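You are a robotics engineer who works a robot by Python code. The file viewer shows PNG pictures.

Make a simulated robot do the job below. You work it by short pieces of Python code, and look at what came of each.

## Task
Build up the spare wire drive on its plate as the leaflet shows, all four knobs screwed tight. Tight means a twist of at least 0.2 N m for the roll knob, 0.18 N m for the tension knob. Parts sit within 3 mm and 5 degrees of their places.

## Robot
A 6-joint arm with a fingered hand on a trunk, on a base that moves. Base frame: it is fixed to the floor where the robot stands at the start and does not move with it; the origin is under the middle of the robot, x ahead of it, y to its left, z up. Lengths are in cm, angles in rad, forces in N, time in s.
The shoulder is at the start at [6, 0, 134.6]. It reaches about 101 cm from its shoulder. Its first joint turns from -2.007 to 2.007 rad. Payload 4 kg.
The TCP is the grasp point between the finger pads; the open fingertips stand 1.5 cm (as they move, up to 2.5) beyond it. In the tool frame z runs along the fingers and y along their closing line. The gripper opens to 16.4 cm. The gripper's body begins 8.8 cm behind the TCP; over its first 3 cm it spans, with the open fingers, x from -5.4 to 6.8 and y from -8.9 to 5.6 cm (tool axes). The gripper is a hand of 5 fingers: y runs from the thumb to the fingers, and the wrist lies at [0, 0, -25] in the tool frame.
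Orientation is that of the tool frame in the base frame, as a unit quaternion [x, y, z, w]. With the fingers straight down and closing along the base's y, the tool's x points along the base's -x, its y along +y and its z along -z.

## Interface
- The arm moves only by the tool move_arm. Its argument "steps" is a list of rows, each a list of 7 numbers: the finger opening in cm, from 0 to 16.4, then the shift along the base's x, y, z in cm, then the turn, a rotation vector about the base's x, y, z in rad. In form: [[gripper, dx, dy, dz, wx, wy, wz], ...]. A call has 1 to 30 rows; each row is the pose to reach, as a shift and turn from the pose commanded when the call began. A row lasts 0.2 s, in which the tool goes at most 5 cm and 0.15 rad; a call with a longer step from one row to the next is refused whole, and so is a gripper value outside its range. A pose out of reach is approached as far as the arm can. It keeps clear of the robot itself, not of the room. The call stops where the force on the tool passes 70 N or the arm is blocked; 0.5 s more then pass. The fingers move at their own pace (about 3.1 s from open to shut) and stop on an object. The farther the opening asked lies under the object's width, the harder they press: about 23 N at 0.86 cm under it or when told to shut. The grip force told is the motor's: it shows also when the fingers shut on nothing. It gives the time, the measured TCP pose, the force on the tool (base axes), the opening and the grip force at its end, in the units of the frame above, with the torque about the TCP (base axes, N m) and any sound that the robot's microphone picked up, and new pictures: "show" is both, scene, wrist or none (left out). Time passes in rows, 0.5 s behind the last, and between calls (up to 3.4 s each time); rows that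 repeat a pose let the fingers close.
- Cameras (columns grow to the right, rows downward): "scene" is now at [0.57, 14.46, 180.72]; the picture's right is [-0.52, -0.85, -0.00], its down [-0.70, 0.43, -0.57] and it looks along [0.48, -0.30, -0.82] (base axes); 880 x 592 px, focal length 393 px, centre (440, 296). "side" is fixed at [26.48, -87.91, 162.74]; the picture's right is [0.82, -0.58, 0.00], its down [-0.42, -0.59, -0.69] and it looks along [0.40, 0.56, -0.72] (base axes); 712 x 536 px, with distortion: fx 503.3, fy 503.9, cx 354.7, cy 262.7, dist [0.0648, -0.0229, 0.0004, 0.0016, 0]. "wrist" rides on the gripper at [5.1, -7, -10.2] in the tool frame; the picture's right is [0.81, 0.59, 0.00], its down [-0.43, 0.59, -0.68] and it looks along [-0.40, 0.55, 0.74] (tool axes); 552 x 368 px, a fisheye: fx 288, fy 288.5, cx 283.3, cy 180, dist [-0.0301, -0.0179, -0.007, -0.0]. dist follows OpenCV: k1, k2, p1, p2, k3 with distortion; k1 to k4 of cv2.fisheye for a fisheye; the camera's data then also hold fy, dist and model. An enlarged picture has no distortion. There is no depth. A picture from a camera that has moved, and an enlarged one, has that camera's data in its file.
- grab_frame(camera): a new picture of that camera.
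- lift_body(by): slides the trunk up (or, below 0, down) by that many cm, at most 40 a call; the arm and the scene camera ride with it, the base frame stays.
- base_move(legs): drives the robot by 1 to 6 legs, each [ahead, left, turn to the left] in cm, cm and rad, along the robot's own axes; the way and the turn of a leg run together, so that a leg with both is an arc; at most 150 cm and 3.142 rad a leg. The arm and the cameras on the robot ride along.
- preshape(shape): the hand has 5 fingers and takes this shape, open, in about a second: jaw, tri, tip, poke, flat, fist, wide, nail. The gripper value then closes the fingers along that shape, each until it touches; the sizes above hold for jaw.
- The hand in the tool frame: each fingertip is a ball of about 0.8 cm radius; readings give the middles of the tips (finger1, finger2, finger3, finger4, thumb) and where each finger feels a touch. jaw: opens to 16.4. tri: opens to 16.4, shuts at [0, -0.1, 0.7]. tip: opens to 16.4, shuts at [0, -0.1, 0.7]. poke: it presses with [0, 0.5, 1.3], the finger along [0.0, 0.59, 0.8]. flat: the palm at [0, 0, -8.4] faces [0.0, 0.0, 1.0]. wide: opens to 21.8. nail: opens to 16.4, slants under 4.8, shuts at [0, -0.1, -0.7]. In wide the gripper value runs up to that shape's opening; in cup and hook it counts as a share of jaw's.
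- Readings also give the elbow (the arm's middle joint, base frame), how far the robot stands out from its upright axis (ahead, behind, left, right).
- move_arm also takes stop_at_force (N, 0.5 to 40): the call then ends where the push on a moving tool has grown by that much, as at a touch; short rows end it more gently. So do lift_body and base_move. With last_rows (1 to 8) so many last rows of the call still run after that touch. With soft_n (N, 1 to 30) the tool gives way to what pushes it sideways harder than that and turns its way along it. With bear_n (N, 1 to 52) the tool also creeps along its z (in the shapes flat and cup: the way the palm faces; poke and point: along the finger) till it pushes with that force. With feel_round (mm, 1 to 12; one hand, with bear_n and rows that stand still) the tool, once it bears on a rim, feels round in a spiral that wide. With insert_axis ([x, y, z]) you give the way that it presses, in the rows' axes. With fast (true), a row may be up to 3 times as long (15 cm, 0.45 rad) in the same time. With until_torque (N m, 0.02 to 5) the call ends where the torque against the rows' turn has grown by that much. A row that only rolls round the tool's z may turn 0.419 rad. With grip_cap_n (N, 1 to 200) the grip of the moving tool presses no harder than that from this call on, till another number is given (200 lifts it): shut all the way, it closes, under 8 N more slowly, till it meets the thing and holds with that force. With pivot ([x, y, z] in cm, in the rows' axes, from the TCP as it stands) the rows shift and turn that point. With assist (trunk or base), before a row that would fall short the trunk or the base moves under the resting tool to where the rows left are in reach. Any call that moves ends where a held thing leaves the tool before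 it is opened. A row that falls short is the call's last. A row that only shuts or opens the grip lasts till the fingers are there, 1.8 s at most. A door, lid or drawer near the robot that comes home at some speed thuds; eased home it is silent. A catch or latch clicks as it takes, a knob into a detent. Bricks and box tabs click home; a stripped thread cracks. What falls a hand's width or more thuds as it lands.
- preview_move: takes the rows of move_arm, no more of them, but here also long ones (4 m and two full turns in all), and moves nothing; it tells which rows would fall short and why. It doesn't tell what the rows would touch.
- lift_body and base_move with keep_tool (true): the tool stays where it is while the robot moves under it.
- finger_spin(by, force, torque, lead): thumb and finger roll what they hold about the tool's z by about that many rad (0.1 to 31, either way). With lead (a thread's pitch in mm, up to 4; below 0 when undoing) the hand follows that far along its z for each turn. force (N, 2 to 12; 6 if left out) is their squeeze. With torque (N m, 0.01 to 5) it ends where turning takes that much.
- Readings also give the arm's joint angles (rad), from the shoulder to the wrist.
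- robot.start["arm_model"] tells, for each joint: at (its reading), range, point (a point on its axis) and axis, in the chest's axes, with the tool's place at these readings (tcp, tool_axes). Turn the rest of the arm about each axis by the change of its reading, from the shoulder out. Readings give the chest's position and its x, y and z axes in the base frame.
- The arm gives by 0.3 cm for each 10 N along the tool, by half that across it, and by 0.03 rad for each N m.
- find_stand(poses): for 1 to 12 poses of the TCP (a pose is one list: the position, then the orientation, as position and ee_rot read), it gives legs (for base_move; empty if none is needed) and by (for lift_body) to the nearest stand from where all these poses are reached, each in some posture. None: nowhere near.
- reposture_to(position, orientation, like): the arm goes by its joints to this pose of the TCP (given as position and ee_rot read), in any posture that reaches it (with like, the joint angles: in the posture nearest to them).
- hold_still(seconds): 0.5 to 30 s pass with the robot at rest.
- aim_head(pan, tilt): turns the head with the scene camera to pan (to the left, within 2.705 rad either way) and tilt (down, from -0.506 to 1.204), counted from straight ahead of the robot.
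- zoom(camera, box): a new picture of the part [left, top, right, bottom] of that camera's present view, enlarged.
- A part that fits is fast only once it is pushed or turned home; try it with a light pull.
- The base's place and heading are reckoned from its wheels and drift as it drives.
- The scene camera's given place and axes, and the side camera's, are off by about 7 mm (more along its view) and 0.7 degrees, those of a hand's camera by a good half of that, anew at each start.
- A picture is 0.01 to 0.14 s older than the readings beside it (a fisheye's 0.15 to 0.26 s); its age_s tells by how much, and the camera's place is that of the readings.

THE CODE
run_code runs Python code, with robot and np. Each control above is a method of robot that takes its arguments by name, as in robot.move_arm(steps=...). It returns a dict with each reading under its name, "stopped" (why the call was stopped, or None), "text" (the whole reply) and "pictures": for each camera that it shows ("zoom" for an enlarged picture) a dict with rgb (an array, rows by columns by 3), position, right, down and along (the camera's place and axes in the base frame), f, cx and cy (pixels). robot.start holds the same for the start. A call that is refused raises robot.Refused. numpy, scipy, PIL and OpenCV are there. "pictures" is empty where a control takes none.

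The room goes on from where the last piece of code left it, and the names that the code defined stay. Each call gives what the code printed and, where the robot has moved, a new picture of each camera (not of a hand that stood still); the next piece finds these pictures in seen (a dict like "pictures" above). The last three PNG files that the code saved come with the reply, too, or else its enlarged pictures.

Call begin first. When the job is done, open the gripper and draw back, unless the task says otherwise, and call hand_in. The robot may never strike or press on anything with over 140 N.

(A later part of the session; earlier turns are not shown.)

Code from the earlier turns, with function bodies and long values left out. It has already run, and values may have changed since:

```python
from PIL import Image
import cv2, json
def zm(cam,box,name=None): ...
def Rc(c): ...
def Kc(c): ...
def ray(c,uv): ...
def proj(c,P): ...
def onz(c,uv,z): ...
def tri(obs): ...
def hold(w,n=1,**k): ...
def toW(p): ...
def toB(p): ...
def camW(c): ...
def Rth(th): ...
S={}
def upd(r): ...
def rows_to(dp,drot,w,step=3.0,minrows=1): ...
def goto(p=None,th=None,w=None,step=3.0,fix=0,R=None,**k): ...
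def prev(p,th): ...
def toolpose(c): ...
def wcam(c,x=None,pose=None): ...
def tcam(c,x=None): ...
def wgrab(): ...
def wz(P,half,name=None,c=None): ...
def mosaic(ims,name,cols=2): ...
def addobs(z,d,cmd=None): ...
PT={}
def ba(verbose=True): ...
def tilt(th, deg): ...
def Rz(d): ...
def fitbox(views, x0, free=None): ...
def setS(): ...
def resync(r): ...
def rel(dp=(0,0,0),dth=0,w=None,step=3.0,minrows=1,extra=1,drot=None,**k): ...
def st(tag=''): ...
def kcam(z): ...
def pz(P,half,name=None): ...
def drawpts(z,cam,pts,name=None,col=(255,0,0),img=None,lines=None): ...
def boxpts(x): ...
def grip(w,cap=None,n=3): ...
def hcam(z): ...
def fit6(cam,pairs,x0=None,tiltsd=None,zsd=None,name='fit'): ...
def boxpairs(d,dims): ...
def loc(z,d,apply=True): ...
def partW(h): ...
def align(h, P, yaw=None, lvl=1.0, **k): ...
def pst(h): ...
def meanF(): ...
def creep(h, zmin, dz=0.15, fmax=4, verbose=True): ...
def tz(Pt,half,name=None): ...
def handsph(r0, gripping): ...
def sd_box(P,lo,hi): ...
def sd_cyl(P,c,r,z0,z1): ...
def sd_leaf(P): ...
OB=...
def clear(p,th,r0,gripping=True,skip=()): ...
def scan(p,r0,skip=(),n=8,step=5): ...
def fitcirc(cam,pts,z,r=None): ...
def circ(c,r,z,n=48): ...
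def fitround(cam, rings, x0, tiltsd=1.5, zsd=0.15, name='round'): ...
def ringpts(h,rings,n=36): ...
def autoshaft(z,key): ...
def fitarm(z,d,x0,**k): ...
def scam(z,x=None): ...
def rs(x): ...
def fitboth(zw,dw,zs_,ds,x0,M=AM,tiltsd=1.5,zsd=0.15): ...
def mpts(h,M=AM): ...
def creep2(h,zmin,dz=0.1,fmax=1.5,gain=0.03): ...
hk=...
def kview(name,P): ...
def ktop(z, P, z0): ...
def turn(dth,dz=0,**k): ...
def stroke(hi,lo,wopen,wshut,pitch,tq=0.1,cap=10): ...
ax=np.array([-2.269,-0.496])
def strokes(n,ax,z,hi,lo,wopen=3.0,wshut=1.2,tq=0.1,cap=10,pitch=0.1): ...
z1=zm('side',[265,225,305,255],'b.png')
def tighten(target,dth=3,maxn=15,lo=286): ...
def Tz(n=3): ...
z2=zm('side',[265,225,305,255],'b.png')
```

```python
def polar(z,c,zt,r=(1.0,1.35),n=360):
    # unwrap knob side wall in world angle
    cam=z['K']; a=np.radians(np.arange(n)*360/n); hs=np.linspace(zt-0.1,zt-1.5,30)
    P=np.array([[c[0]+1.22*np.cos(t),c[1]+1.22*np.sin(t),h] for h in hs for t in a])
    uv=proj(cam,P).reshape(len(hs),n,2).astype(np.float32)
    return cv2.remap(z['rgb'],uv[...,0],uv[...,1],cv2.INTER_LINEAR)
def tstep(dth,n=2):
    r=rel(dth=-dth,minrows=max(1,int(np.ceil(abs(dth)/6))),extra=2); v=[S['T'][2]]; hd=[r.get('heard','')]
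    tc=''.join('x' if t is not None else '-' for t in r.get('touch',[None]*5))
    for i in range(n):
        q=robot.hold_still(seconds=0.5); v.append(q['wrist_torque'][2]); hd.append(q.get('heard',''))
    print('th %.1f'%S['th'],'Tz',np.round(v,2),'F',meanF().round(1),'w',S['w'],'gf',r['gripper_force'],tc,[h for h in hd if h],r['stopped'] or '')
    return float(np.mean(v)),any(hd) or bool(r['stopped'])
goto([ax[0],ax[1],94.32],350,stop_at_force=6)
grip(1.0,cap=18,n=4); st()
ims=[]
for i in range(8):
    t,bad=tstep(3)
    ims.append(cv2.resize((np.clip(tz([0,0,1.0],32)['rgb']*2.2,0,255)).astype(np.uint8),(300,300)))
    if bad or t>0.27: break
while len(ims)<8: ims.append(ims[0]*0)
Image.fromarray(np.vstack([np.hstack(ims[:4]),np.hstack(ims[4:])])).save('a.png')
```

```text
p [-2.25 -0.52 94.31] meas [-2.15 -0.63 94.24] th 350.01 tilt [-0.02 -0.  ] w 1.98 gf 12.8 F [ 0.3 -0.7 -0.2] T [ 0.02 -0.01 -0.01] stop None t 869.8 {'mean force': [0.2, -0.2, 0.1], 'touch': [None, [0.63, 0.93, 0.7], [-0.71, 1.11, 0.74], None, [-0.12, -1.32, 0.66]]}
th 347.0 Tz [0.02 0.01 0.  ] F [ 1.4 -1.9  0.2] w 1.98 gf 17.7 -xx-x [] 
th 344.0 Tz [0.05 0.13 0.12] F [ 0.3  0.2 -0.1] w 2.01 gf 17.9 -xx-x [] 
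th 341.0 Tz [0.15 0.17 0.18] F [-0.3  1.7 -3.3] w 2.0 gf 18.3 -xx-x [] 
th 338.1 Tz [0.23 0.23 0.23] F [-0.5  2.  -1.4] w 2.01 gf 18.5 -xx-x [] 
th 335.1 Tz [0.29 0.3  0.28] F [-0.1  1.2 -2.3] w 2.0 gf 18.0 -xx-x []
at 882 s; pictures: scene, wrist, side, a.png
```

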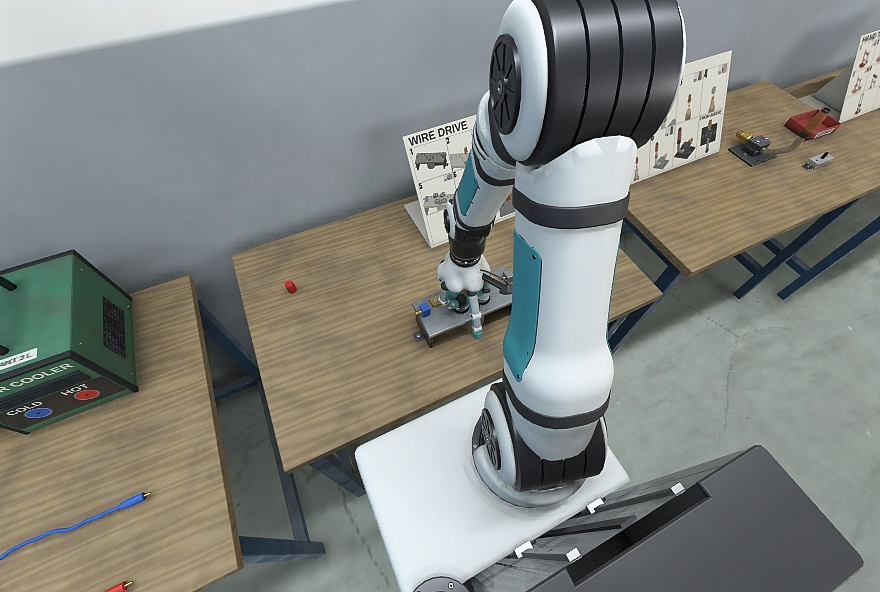

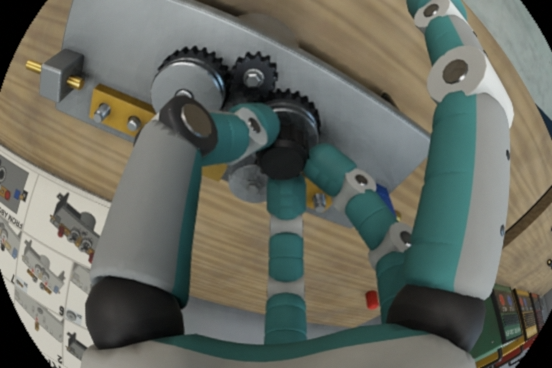

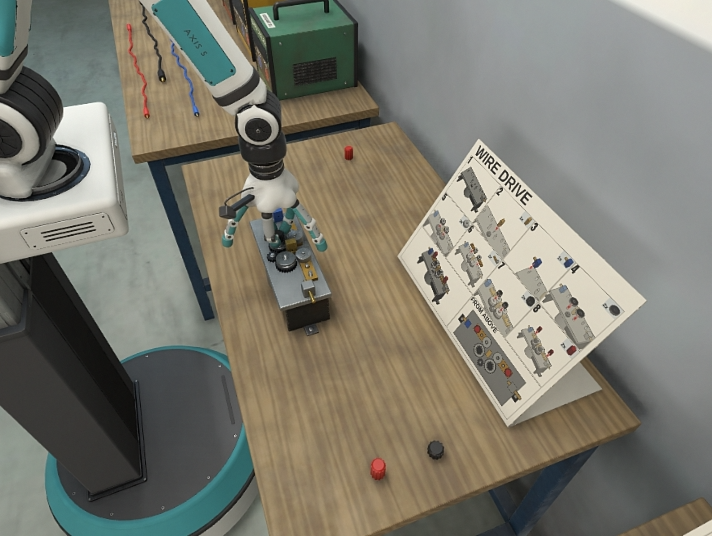

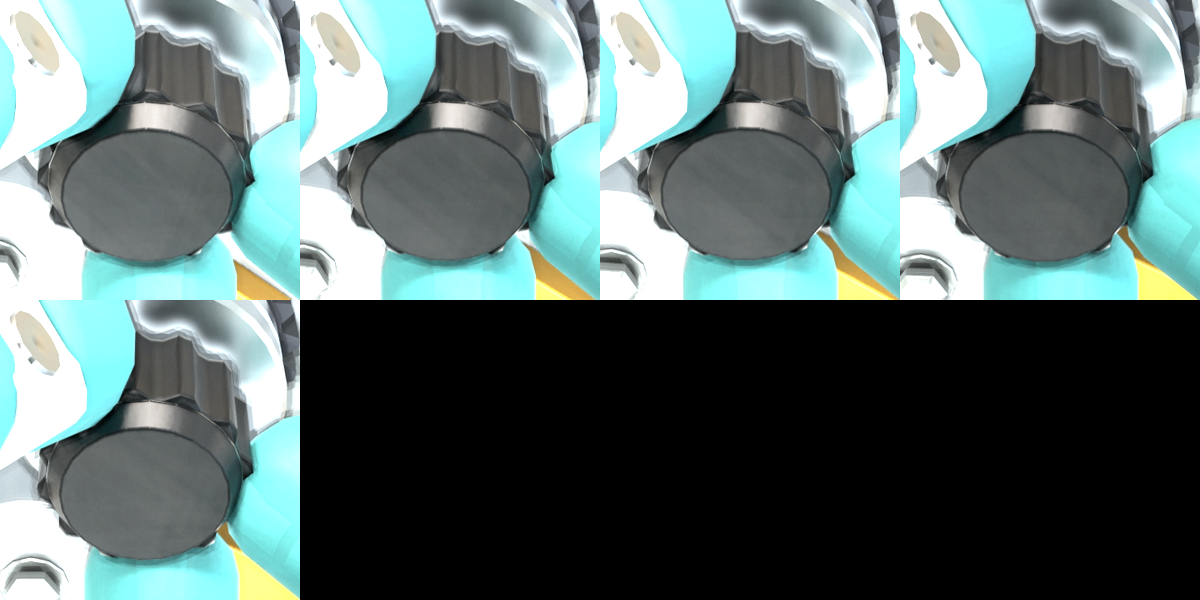

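```python
ims=[]
for i in range(8):
    t,bad=tstep(2)
    ims.append(cv2.resize((np.clip(tz([0,0,1.0],32)['rgb']*2.2,0,255)).astype(np.uint8),(300,300)))
    if bad or t>0.35: break
while len(ims)<8: ims.append(ims[0]*0)
Image.fromarray(np.vstack([np.hstack(ims[:4]),np.hstack(ims[4:])])).save('a.png')
zk=zm('side',[420,435,452,465],'b.png')
```

```text
th 333.2 Tz [0.35 0.34 0.37] F [ 0.1  0.3 -0. ] w 1.97 gf 17.5 -xx-x []
at 884 s; pictures: scene, wrist, side, a.png, b.png
```

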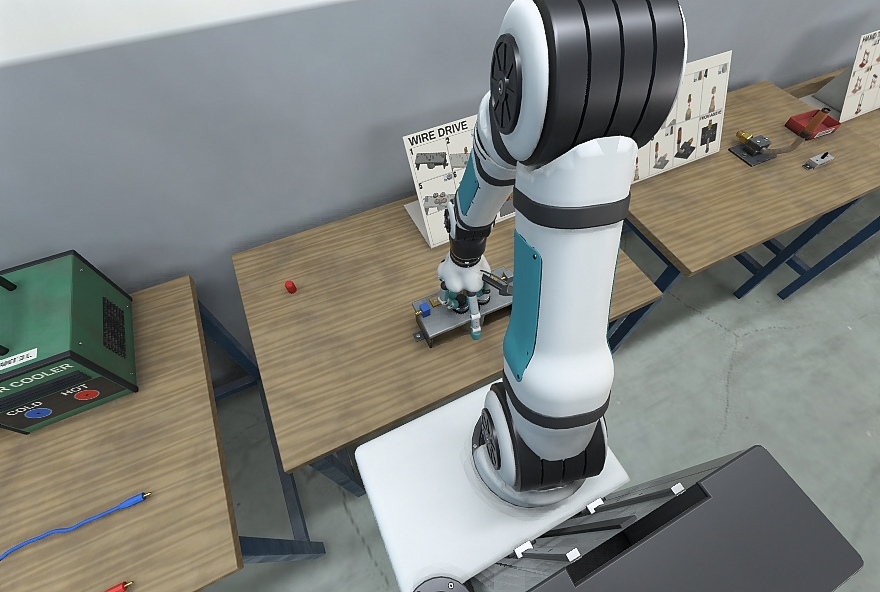

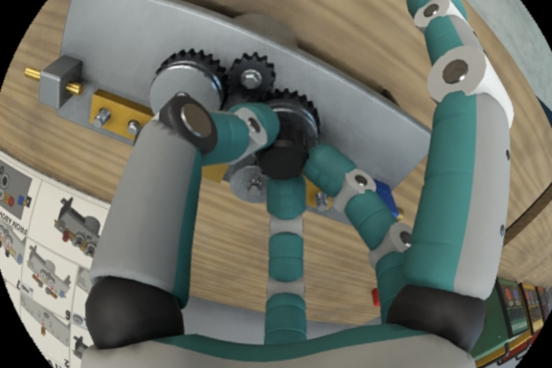

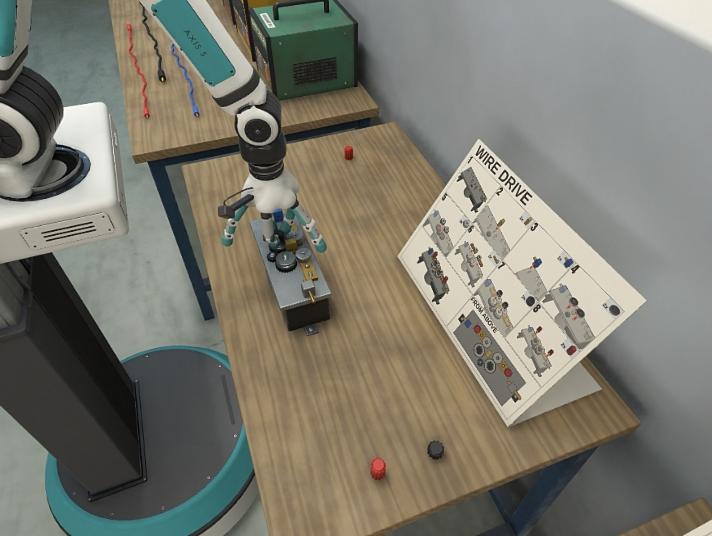

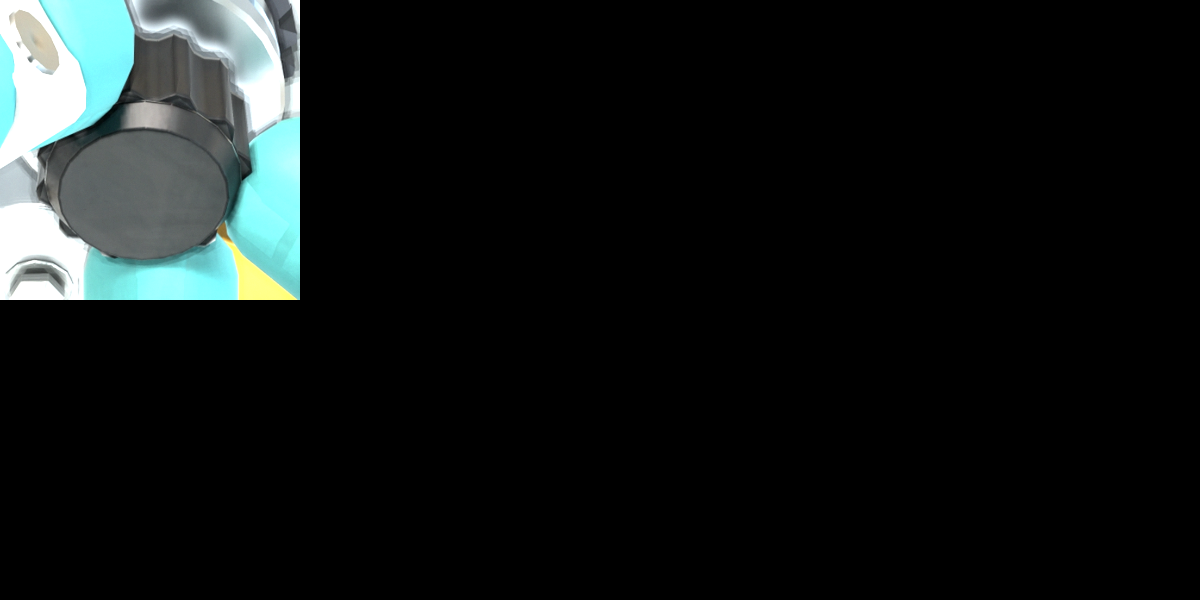

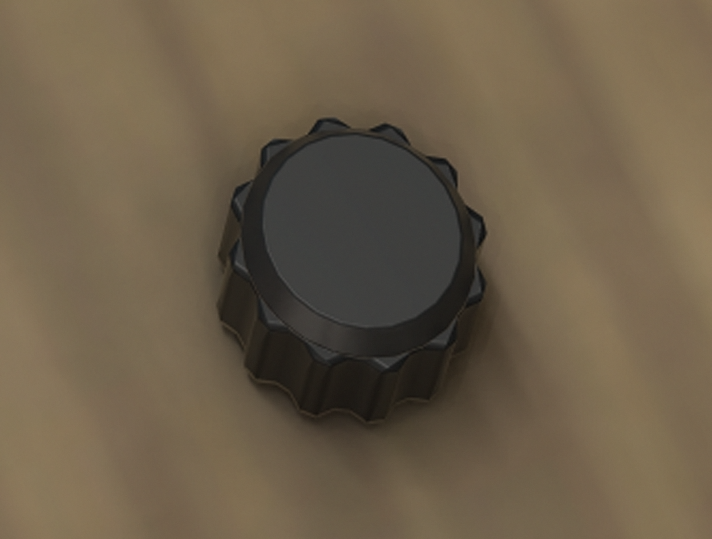

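```python
rel(dth=6,extra=1); grip(3.0,n=3); goto([ax[0],ax[1],94.4],325,stop_at_force=6); goto([None,None,102]); st()
OB['kL']=('c',ax.copy(),1.3,92.45,94.3)
z3=zm('side',[265,225,305,255],'b.png')
d=np.abs(z3['rgb'].astype(int)-z1['rgb']).astype(np.uint8)
Image.fromarray(np.hstack([z3['rgb'],np.clip(d.astype(int)*5,0,255).astype(np.uint8)])).save('b.png')
sck=scam(zk); print(onz(sck,(362,228),83.55), onz(sck,(362,228),83.65))
kR=onz(sck,(362,228),83.6)
scan([kR[0],kR[1],83.7],2.5,skip=('knobR',),n=30,step=10)
```

```text
p [ -2.26  -0.48 102.02] meas [ -2.21  -0.49 102.11] th 324.86 tilt [-0.01  0.04] w 3.14 gf 0.0 F [-0.2 -0.3 -1.3] T [0.01 0.   0.01] stop None t 889.7 
[43.586 11.855 83.55 ] [43.621 11.825 83.65 ]
   90 [(4.2, 'redR'), (7.07, 'leaf')]
   440 [(4.15, 'redR'), (6.08, 'leaf')]
   300 [(3.99, 'redR'), (7.13, 'leaf')]
   230 [(3.89, 'redR'), (7.1, 'leaf')]
   240 [(3.75, 'redR'), (7.1, 'leaf')]
   290 [(3.71, 'redR'), (7.43, 'leaf')]
   100 [(3.49, 'redR'), (7.15, 'leaf')]
   430 [(3.45, 'redR'), (4.5, 'leaf')]
   140 [(3.33, 'redR'), (4.04, 'leaf')]
   250 [(3.16, 'redR'), (7.26, 'leaf')]
   280 [(3.13, 'redR'), (7.96, 'leaf')]
   110 [(2.99, 'redR'), (6.35, 'leaf')]
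   420 [(2.97, 'redR'), (3.18, 'leaf')]
   130 [(2.9, 'redR'), (5.59, 'leaf')]
   260 [(2.83, 'redR'), (7.58, 'leaf')]
   270 [(2.82, 'redR'), (8.02, 'leaf')]
   120 [(2.78, 'redR'), (5.69, 'leaf')]
   310 [(2.5, 'redR'), (7.08, 'leaf')]
   220 [(2.4, 'redR'), (5.41, 'leaf')]
   150 [(2.14, 'leaf'), (4.0, 'redR')]
   410 [(2.09, 'leaf'), (2.78, 'redR')]
   360 [(1.79, 'redR'), (3.32, 'leaf')]
   370 [(1.42, 'leaf'), (3.29, 'redR')]
   400 [(1.28, 'leaf'), (2.92, 'redR')]
   320 [(0.94, 'redR'), (7.22, 'leaf')]
   210 [(0.84, 'redR'), (3.94, 'leaf')]
   390 [(0.75, 'leaf'), (3.37, 'redR')]
   170 [(0.63, 'leaf'), (1.89, 'redR')]
   160 [(0.62, 'leaf'), (3.39, 'redR')]
   380 [(0.53, 'leaf'), (4.05, 'redR')]
at 890 s; pictures: scene, wrist, side, b.png
```

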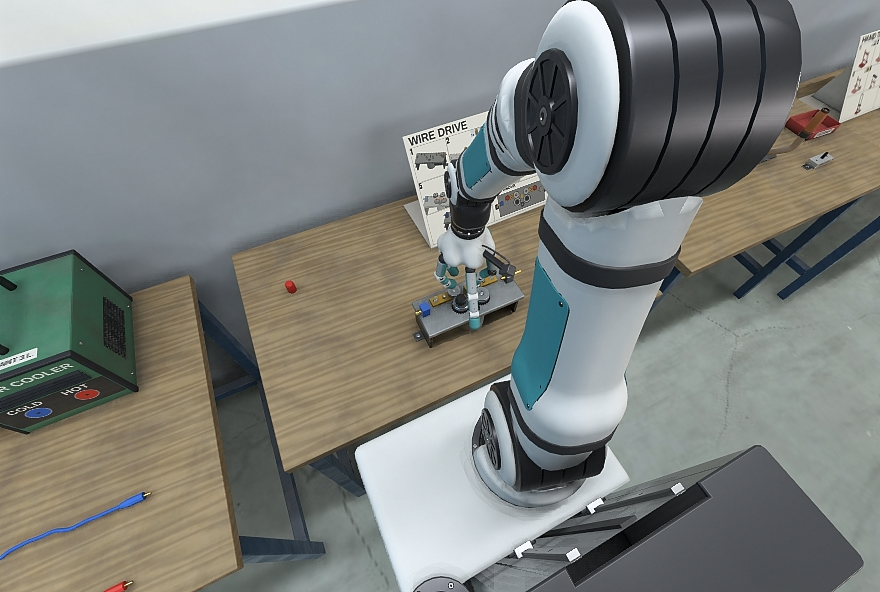

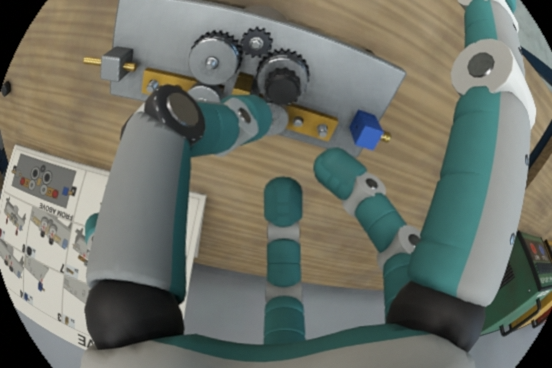

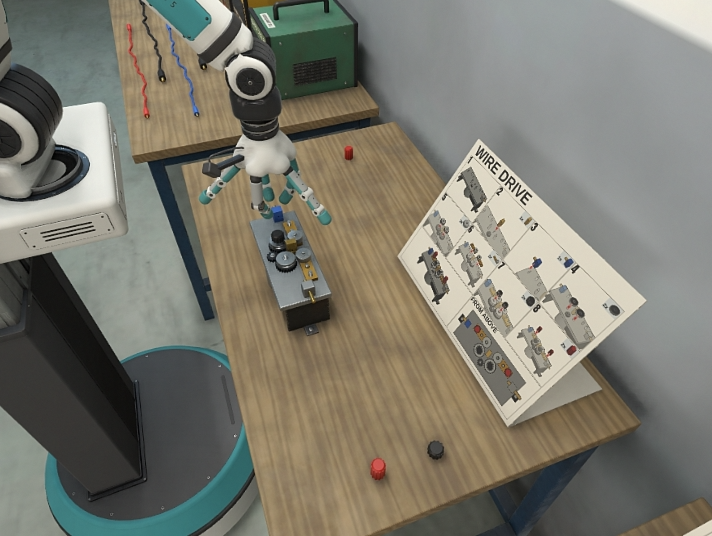

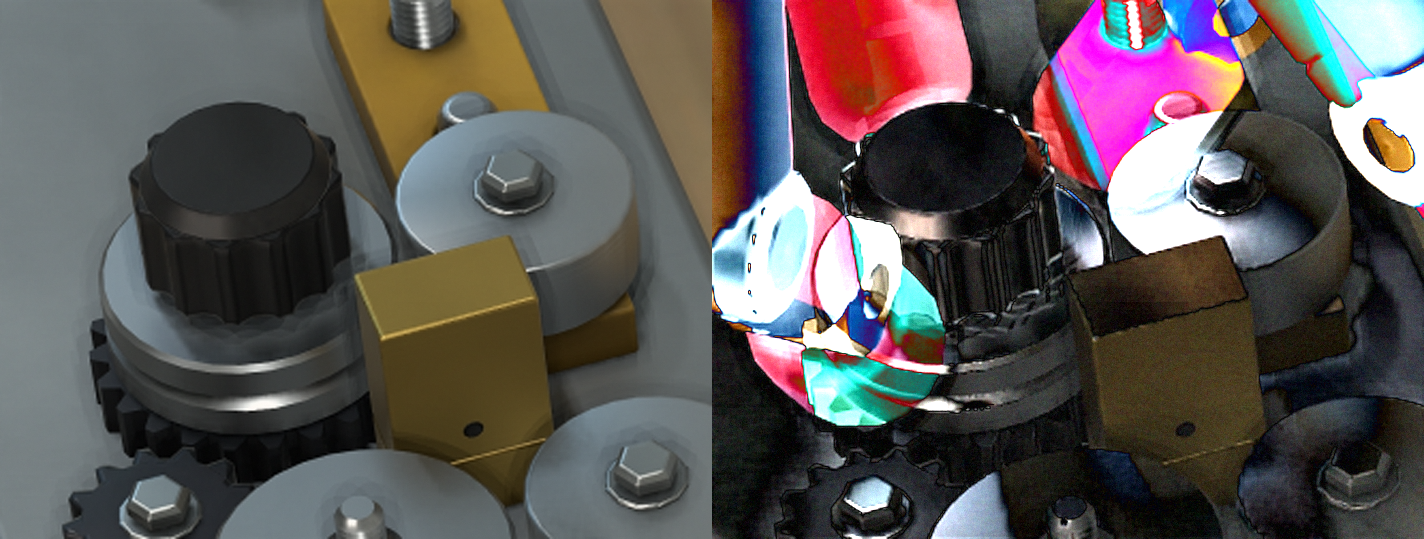

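```python
print(prev([43.4,11.9,102],275)[:200])
goto([43.4,11.9,102],275,w=3.6); goto([43.4,11.9,88.5],275,stop_at_force=8); rel(); st()
za=pz([43.4,11.9,83.0],40,'a.png')
zr=pz([43.4,2,83.5],70,'b.png') if False else None
zs=zm('side',[360,450,396,486],'b.png')
```

```text
every row is in reach
fingertips at the last pose, as now bent (base frame): [[55.2, -55.9, 103.0], [59.0, -66.5, 101.3], [58.5, -69.2, 101.4], [51.5, -78.1, 103.2], [54.6, -67.1, 101.4]]
 p [43.43 11.9  88.4 ] meas [43.47 11.9  88.26] th 275.01 tilt [0.03 0.04] w 3.59 gf 0.1 F [-0.7 -0.6  0. ] T [0.02 0.01 0.  ] stop None t 900.9 {'mean force': [-0.5, 0.0, -0.1]}
at 901 s; pictures: scene, wrist, side, a.png, b.png
```

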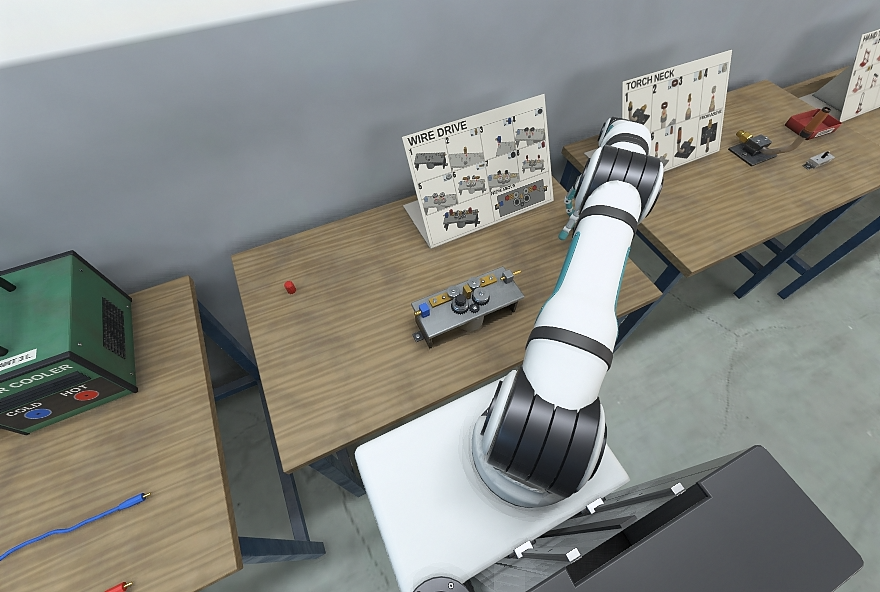

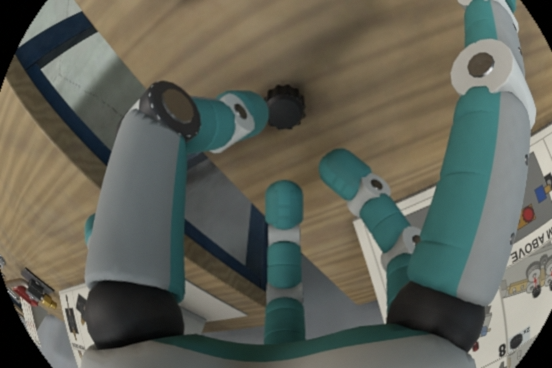

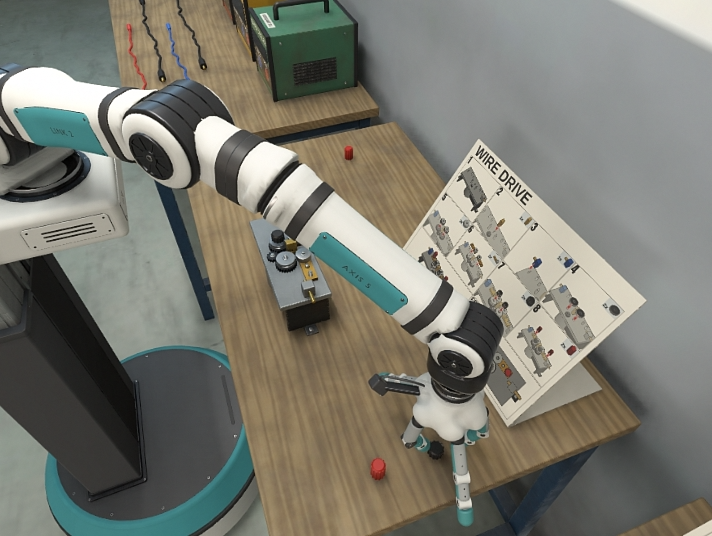

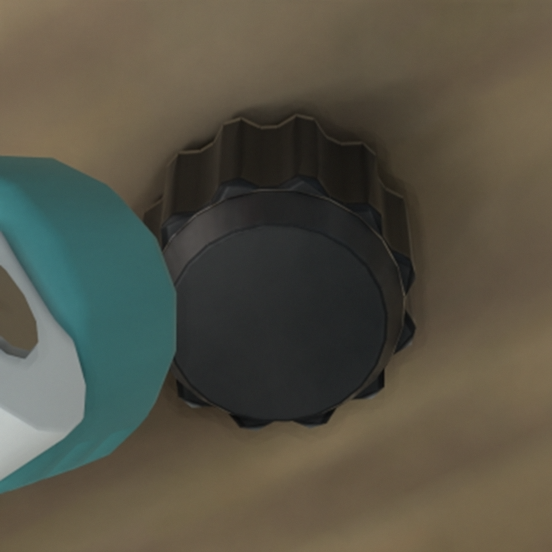

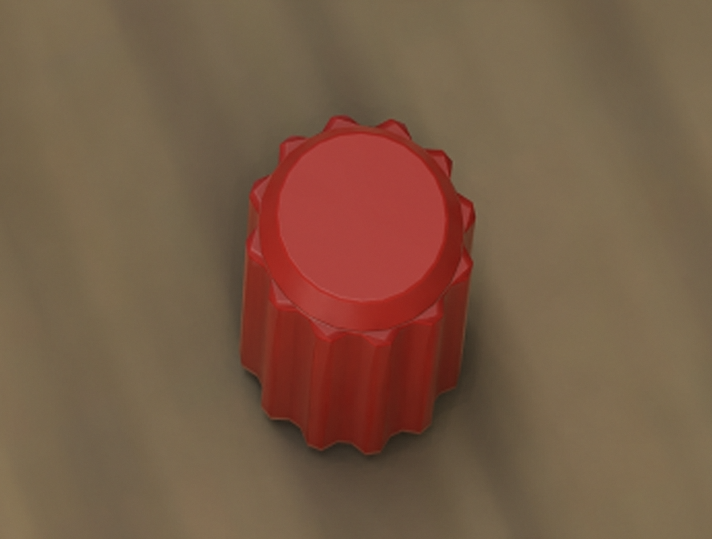

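```python
top=[(270,224),(330,236),(370,268),(387,318),(372,372),(330,410),(280,420),(225,407),(185,370),(178,275),(215,238)]
bot=[(178,153),(240,117),(300,115),(365,143),(402,195)]
k=fitround(za['K'],[(0.98,1.6,top),(1.3,0,bot)],[43.4,11.9,81.95,0,0],tiltsd=0.2,zsd=0.2)
for zt in(83.4,83.5,83.6): print(zt,fitcirc(za['K'],top,zt).round(3))
for zt in(81.8,81.9,82): print(zt,fitcirc(za['K'],bot,zt,1.3).round(3))
drawpts(za,za['K'],ringpts(k,[(0.98,1.6),(1.3,0)]),'a.png')
print(onz(scam(zs),(361,217),85.0))
```

```text
round [43.344 11.839 82.235  0.191 -0.127] sd [0.013 0.022 0.047 0.185 0.185] res [ 0.05  0.03  0.13  0.08  0.11  0.27  0.06 -0.05 -0.2   0.3   0.3  -0.05 -0.03 -0.14 -0.09 -0.2 ]
83.4 [43.462 12.041  1.02   0.026]
83.5 [43.433 11.992  1.013  0.026]
83.6 [43.404 11.944  1.007  0.026]
81.8 [43.443 12.     1.3    0.009]
81.9 [43.423 11.963  1.3    0.008]
82 [43.404 11.927  1.3    0.006]
[43.249  1.958 85.   ]
at 901 s; pictures: a.png
```

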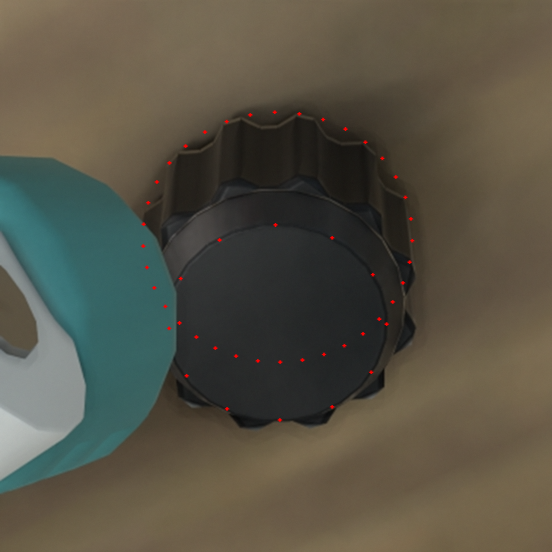

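```python
OB['redR']=('c',(43.1,2.0),1.1,82,85.2)
goto([43.40,11.93,86.0],275); goto([43.40,11.93,83.8],275,stop_at_force=4); rel(); st()
za=tz([0,0,0.9],36,'a.png')
drawpts(za,hcam(za),ringpts(np.array([0,0,-1.75,0,0,0]),[(0.99,1.62),(1.3,0)]),'a.png');
```

```text
p [43.38 11.94 83.8 ] meas [43.35 11.99 83.84] th 275.01 tilt [ 0. -0.] w 3.59 gf 0.0 F [ 0.1 -0.7  0.6] T [ 0.03 -0.    0.02] stop None t 904.1 {'mean force': [0.3, 0.3, 0.1]}
at 905 s; pictures: scene, wrist, side, a.png
```

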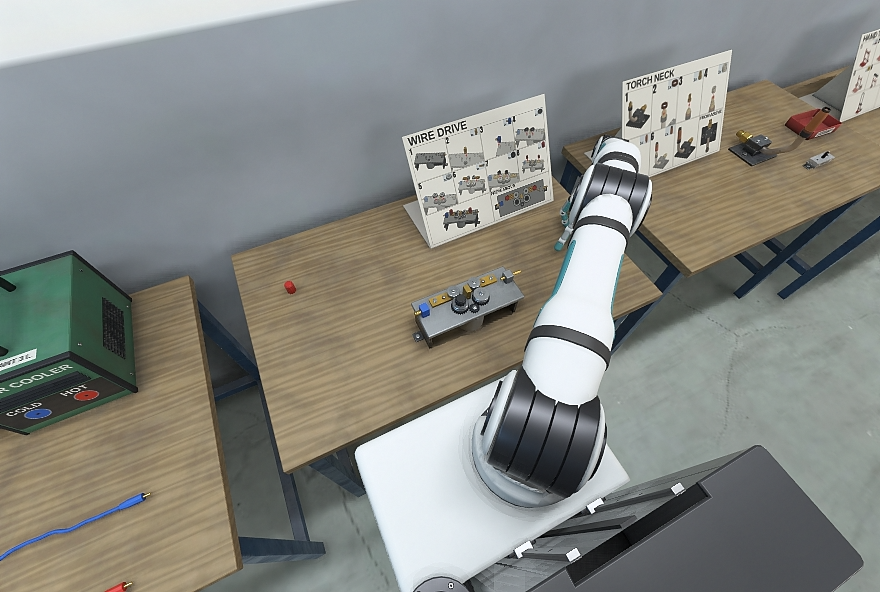

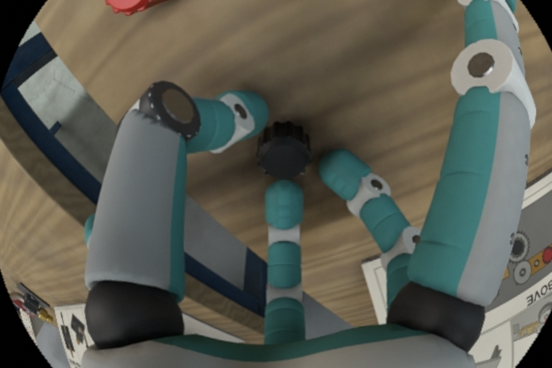

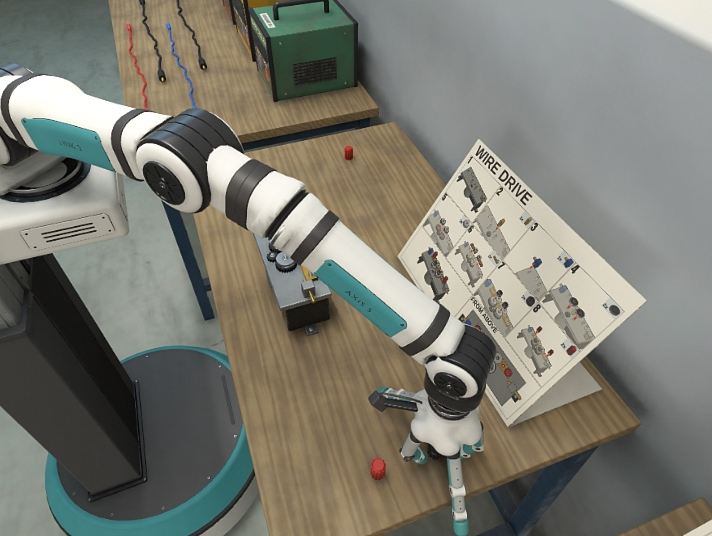

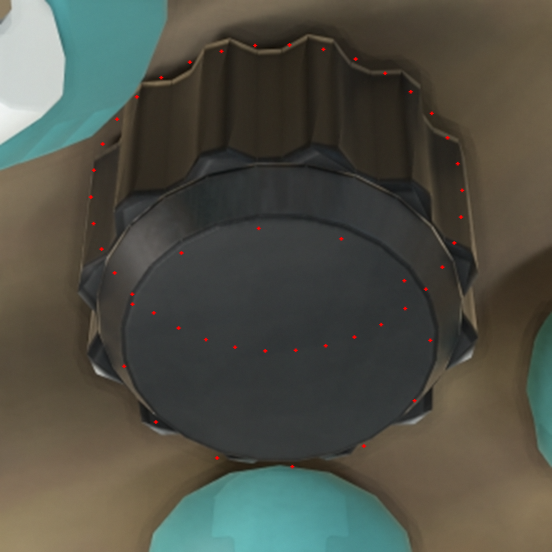

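```python
goto([None,None,83.72]); grip(1.2,cap=10,n=4); st()
rel([0,0,2.4],step=0.8); st(); goto([None,None,101]); rel(); st()
za=tz([0,0,0.9],36,'a.png')
drawpts(za,hcam(za),ringpts(np.array([0,0,-1.7,0,0,0]),[(1.0,1.62),(1.3,0)]),'b.png');
for th in range(170,275,5): print(th,clear([3.165,-0.528,94.3],th,2.3,True,('shR','shRt')),clear([3.165,-0.528,94.3],th,2.05,True,('shR','shRt')))
```

```text
p [43.4  11.96 83.73] meas [43.46 12.01 83.76] th 275.01 tilt [0.01 0.02] w 1.98 gf 7.8 F [ 0.1 -0.2 -1. ] T [-0.   -0.03 -0.02] stop None t 907.1 {'mean force': [-0.1, 0.2, 0.1], 'touch': [None, [0.67, 1.15, 0.67], [-0.72, 1.02, 0.71], None, [0.12, -1.29, 0.64]]}
 p [43.38 11.97 86.12] meas [43.29 12.01 86.1 ] th 275.02 tilt [0.02 0.03] w 1.96 gf 6.6 F [-0.2  0.6 -0.7] T [-0.01  0.02 -0.02] stop None t 908.2 {'touch': [None, [0.69, 1.11, 0.61], [-0.7, 0.99, 0.63], None, [0.14, -1.31, 0.75]]}
 p [ 43.37  11.95 100.99] meas [ 43.42  11.97 101.07] th 275.02 tilt [-0.03 -0.09] w 2.02 gf 7.1 F [ 1.  -0.4  0.5] T [-0.03  0.04 -0.02] stop None t 910.4 {'mean force': [-0.6, -0.2, -0.1], 'touch': [None, [0.84, 1.14, 0.7], [-0.6, 1.06, 0.71], None, [0.1, -1.29, 0.68]]}
170 [(-0.29, 'mid'), (0.38, 'kL')] [(-0.25, 'mid'), (0.45, 'rR')]
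175 [(-0.08, 'mid'), (0.32, 'kL')] [(-0.06, 'mid'), (0.45, 'rR')]
180 [(0.13, 'mid'), (0.3, 'kL')] [(0.13, 'mid'), (0.45, 'rR')]
185 [(0.32, 'kL'), (0.35, 'mid')] [(0.33, 'mid'), (0.45, 'rR')]
190 [(0.39, 'kL'), (0.51, 'rR')] [(0.45, 'rR'), (0.51, 'mid')]
195 [(0.51, 'kL'), (0.51, 'rR')] [(0.45, 'rR'), (0.68, 'mid')]
200 [(0.51, 'rR'), (0.66, 'kL')] [(0.45, 'rR'), (0.71, 'aR')]
205 [(0.51, 'rR'), (0.61, 'aR')] [(0.45, 'rR'), (0.65, 'aR')]
210 [(0.51, 'rR'), (0.57, 'aR')] [(0.45, 'rR'), (0.6, 'aR')]
215 [(0.51, 'rR'), (0.56, 'aR')] [(0.45, 'rR'), (0.58, 'aR')]
220 [(0.51, 'rR'), (0.54, 'hR')] [(0.45, 'rR'), (0.56, 'aR')]
225 [(0.47, 'hR'), (0.51, 'rR')] [(0.45, 'rR'), (0.56, 'aR')]
230 [(0.43, 'hR'), (0.51, 'rR')] [(0.45, 'rR'), (0.56, 'aR')]
235 [(0.42, 'hR'), (0.51, 'rR')] [(0.45, 'rR'), (0.56, 'aR')]
240 [(0.44, 'hR'), (0.51, 'rR')] [(0.45, 'rR'), (0.56, 'aR')]
245 [(0.49, 'hR'), (0.51, 'rR')] [(0.45, 'rR'), (0.56, 'aR')]
250 [(0.51, 'rR'), (0.56, 'aR')] [(0.45, 'rR'), (0.57, 'aR')]
255 [(0.38, 'mid'), (0.51, 'rR')] [(0.45, 'rR'), (0.46, 'mid')]
260 [(0.18, 'mid'), (0.51, 'rR')] [(0.28, 'mid'), (0.45, 'rR')]
265 [(-0.0, 'mid'), (0.51, 'rR')] [(0.11, 'mid'), (0.45, 'rR')]
270 [(-0.18, 'mid'), (0.51, 'rR')] [(-0.04, 'mid'), (0.45, 'rR')]
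at 911 s; pictures: scene, wrist, side, a.png, b.png
```

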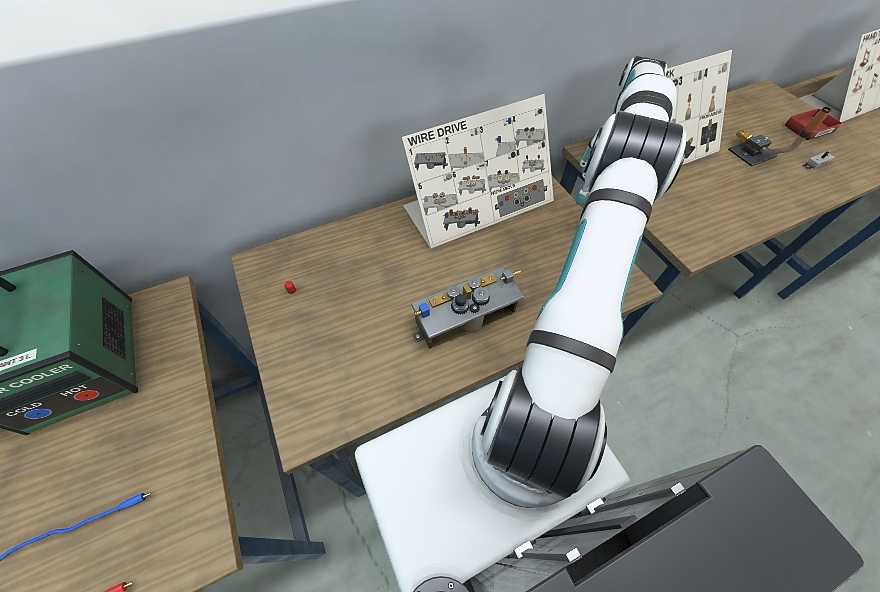

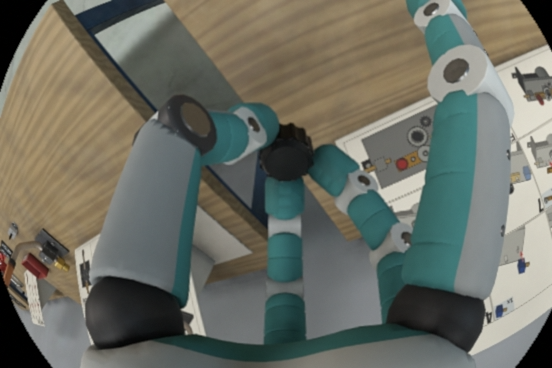

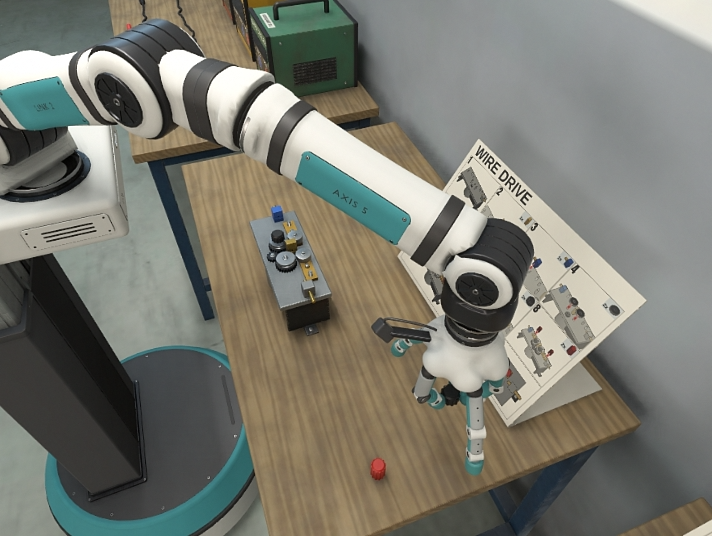

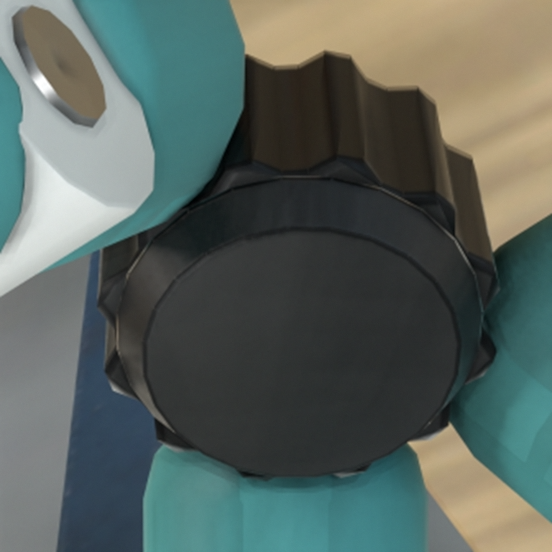

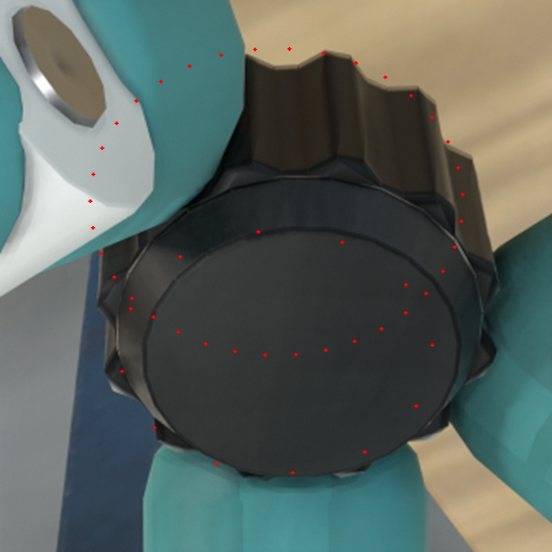

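```python
top=[(300,228),(370,238),(425,275),(457,330),(452,385),(415,440),(360,468),(290,476),(220,460),(170,422),(145,365),(158,300),(200,257),(250,234)]
bot=[(247,54),(335,52),(422,88),(470,155)]
hk2=fitround(hcam(za),[(1.0,1.62,top),(1.3,0,bot)],[0,0,-1.7,0,0],tiltsd=3,zsd=0.1)
print(hk)
drawpts(za,hcam(za),ringpts(hk2,[(1.0,1.62),(1.3,0)]),'a.png')
axR=np.array(PT['shR'][:2])
goto([axR[0],axR[1],101],240); goto([axR[0],axR[1],97.0],240,stop_at_force=6); rel(); st()
zb=tz([0,0,2.2],70,'b.png')
drawpts(zb,zb['K'],np.array([PT[k] for k in PT]),'b.png')
print({k:proj(zb['K'],PT[k]).round(0) for k in PT})
```

```text
round [-0.119  0.064 -1.614  0.806 -1.775] sd [0.015 0.027 0.031 0.488 0.452] res [-0.07  0.03 -0.1   0.02 -0.01  0.21  0.09 -0.07 -0.03 -0.06 -0.05  0.07  0.05  0.04  0.09  0.02  0.06 -0.2 ]
[ 0.008  0.037 -1.608  1.363 -0.387  0.   ]
 p [ 3.17 -0.53 97.  ] meas [ 3.19 -0.56 96.97] th 239.93 tilt [-0.03 -0.03] w 2.07 gf 8.1 F [-0.1  0.5  0.2] T [ 0.    0.   -0.01] stop None t 917.8 {'mean force': [-0.0, -0.1, -0.3], 'touch': [None, [0.76, 0.99, 0.69], [-0.56, 1.0, 0.68], None, [0.13, -1.31, 0.57]]}
{'hex': array([228., -29.]), 'mB': array([488.,  83.]), 'mF': array([431.,  57.]), 'shL': array([ 460., -128.]), 'shR': array([276., 233.]), 'bB': array([1112., -956.]), 'bF': array([ 1035., -1031.]), 'pvL': array([ 787., -238.]), 'pvR': array([391., 362.]), 'stL': array([ 947., -446.]), 'stR': array([339., 458.]), 'sdL': array([ 452., -145.]), 'sdR': array([276., 207.])}
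at 918 s; pictures: scene, wrist, side, a.png, b.png
```

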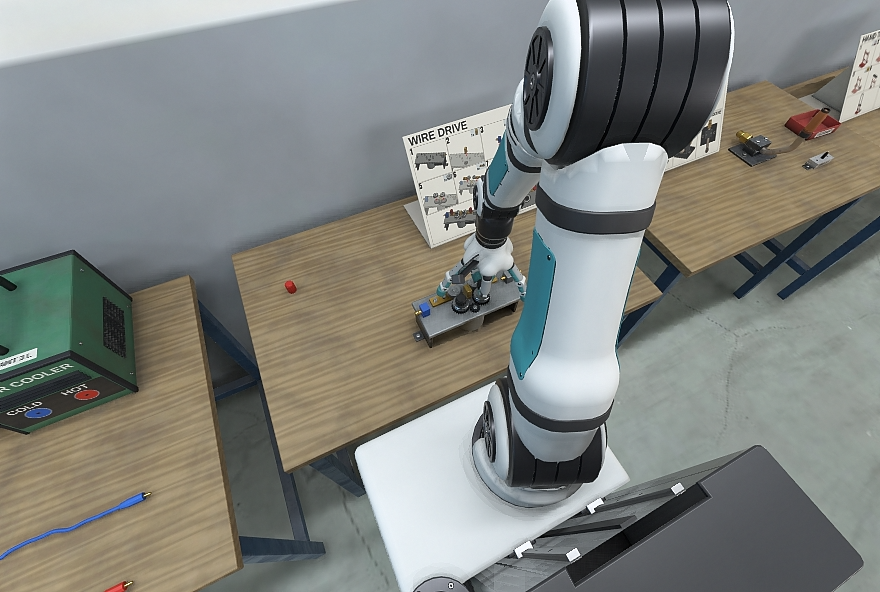

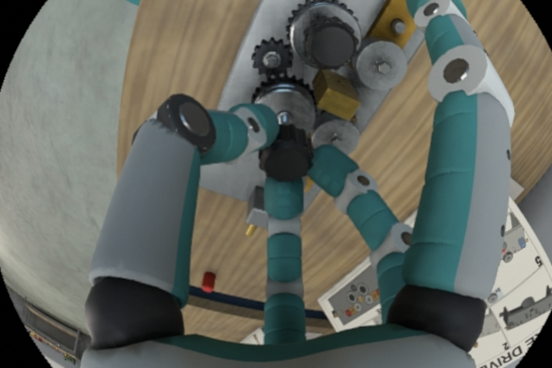

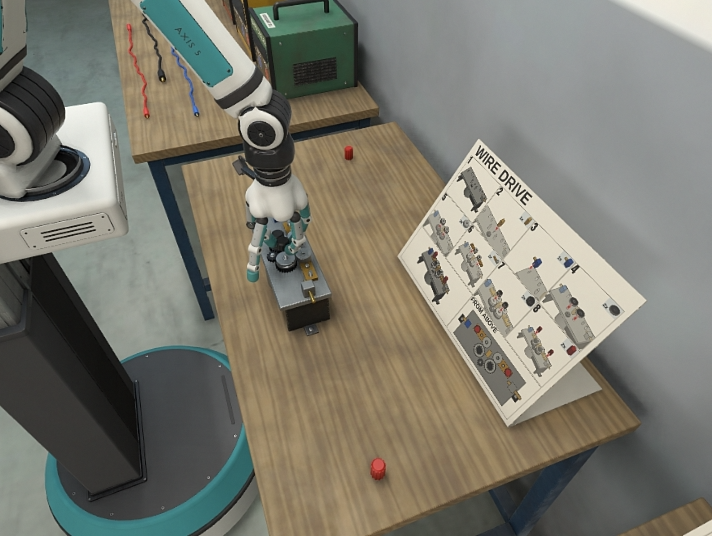

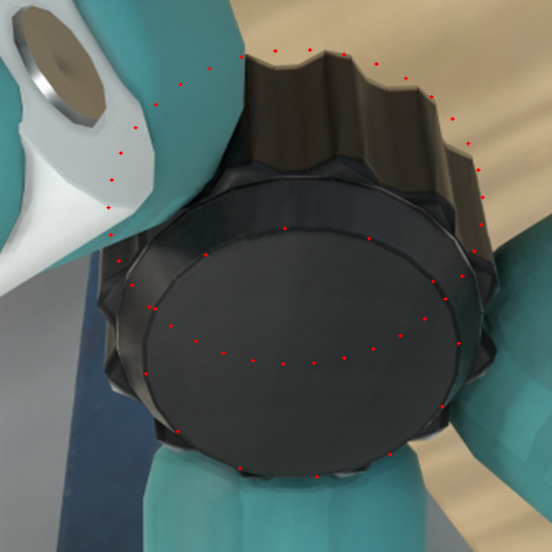

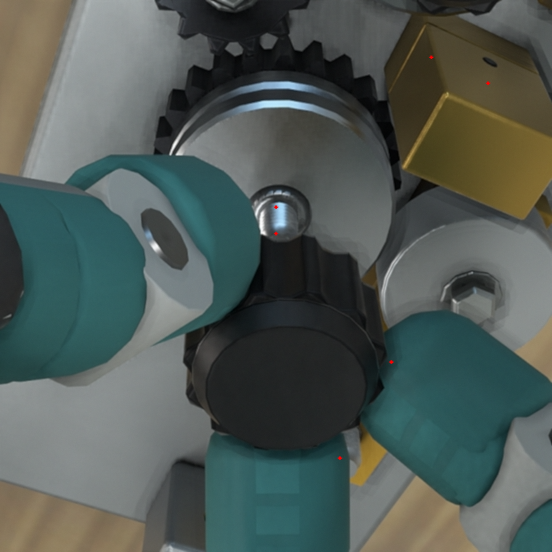

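```python
goto([None,None,97.6]); rel()
zb=pz([1.8,-1.4,92.6],48,'b.png')
drawpts(zb,zb['K'],np.r_[np.array([PT[k] for k in PT]),circ(axR,1.85,92.45),circ(axR,0.3,93.1,12)],'b.png')
print({k:proj(zb['K'],PT[k]).round(0) for k in ('hex','shR','sdR')})
```

```text
{'hex': array([237., 107.]), 'shR': array([301., 457.]), 'sdR': array([301., 423.])}
at 920 s; pictures: scene, wrist, side, b.png
```

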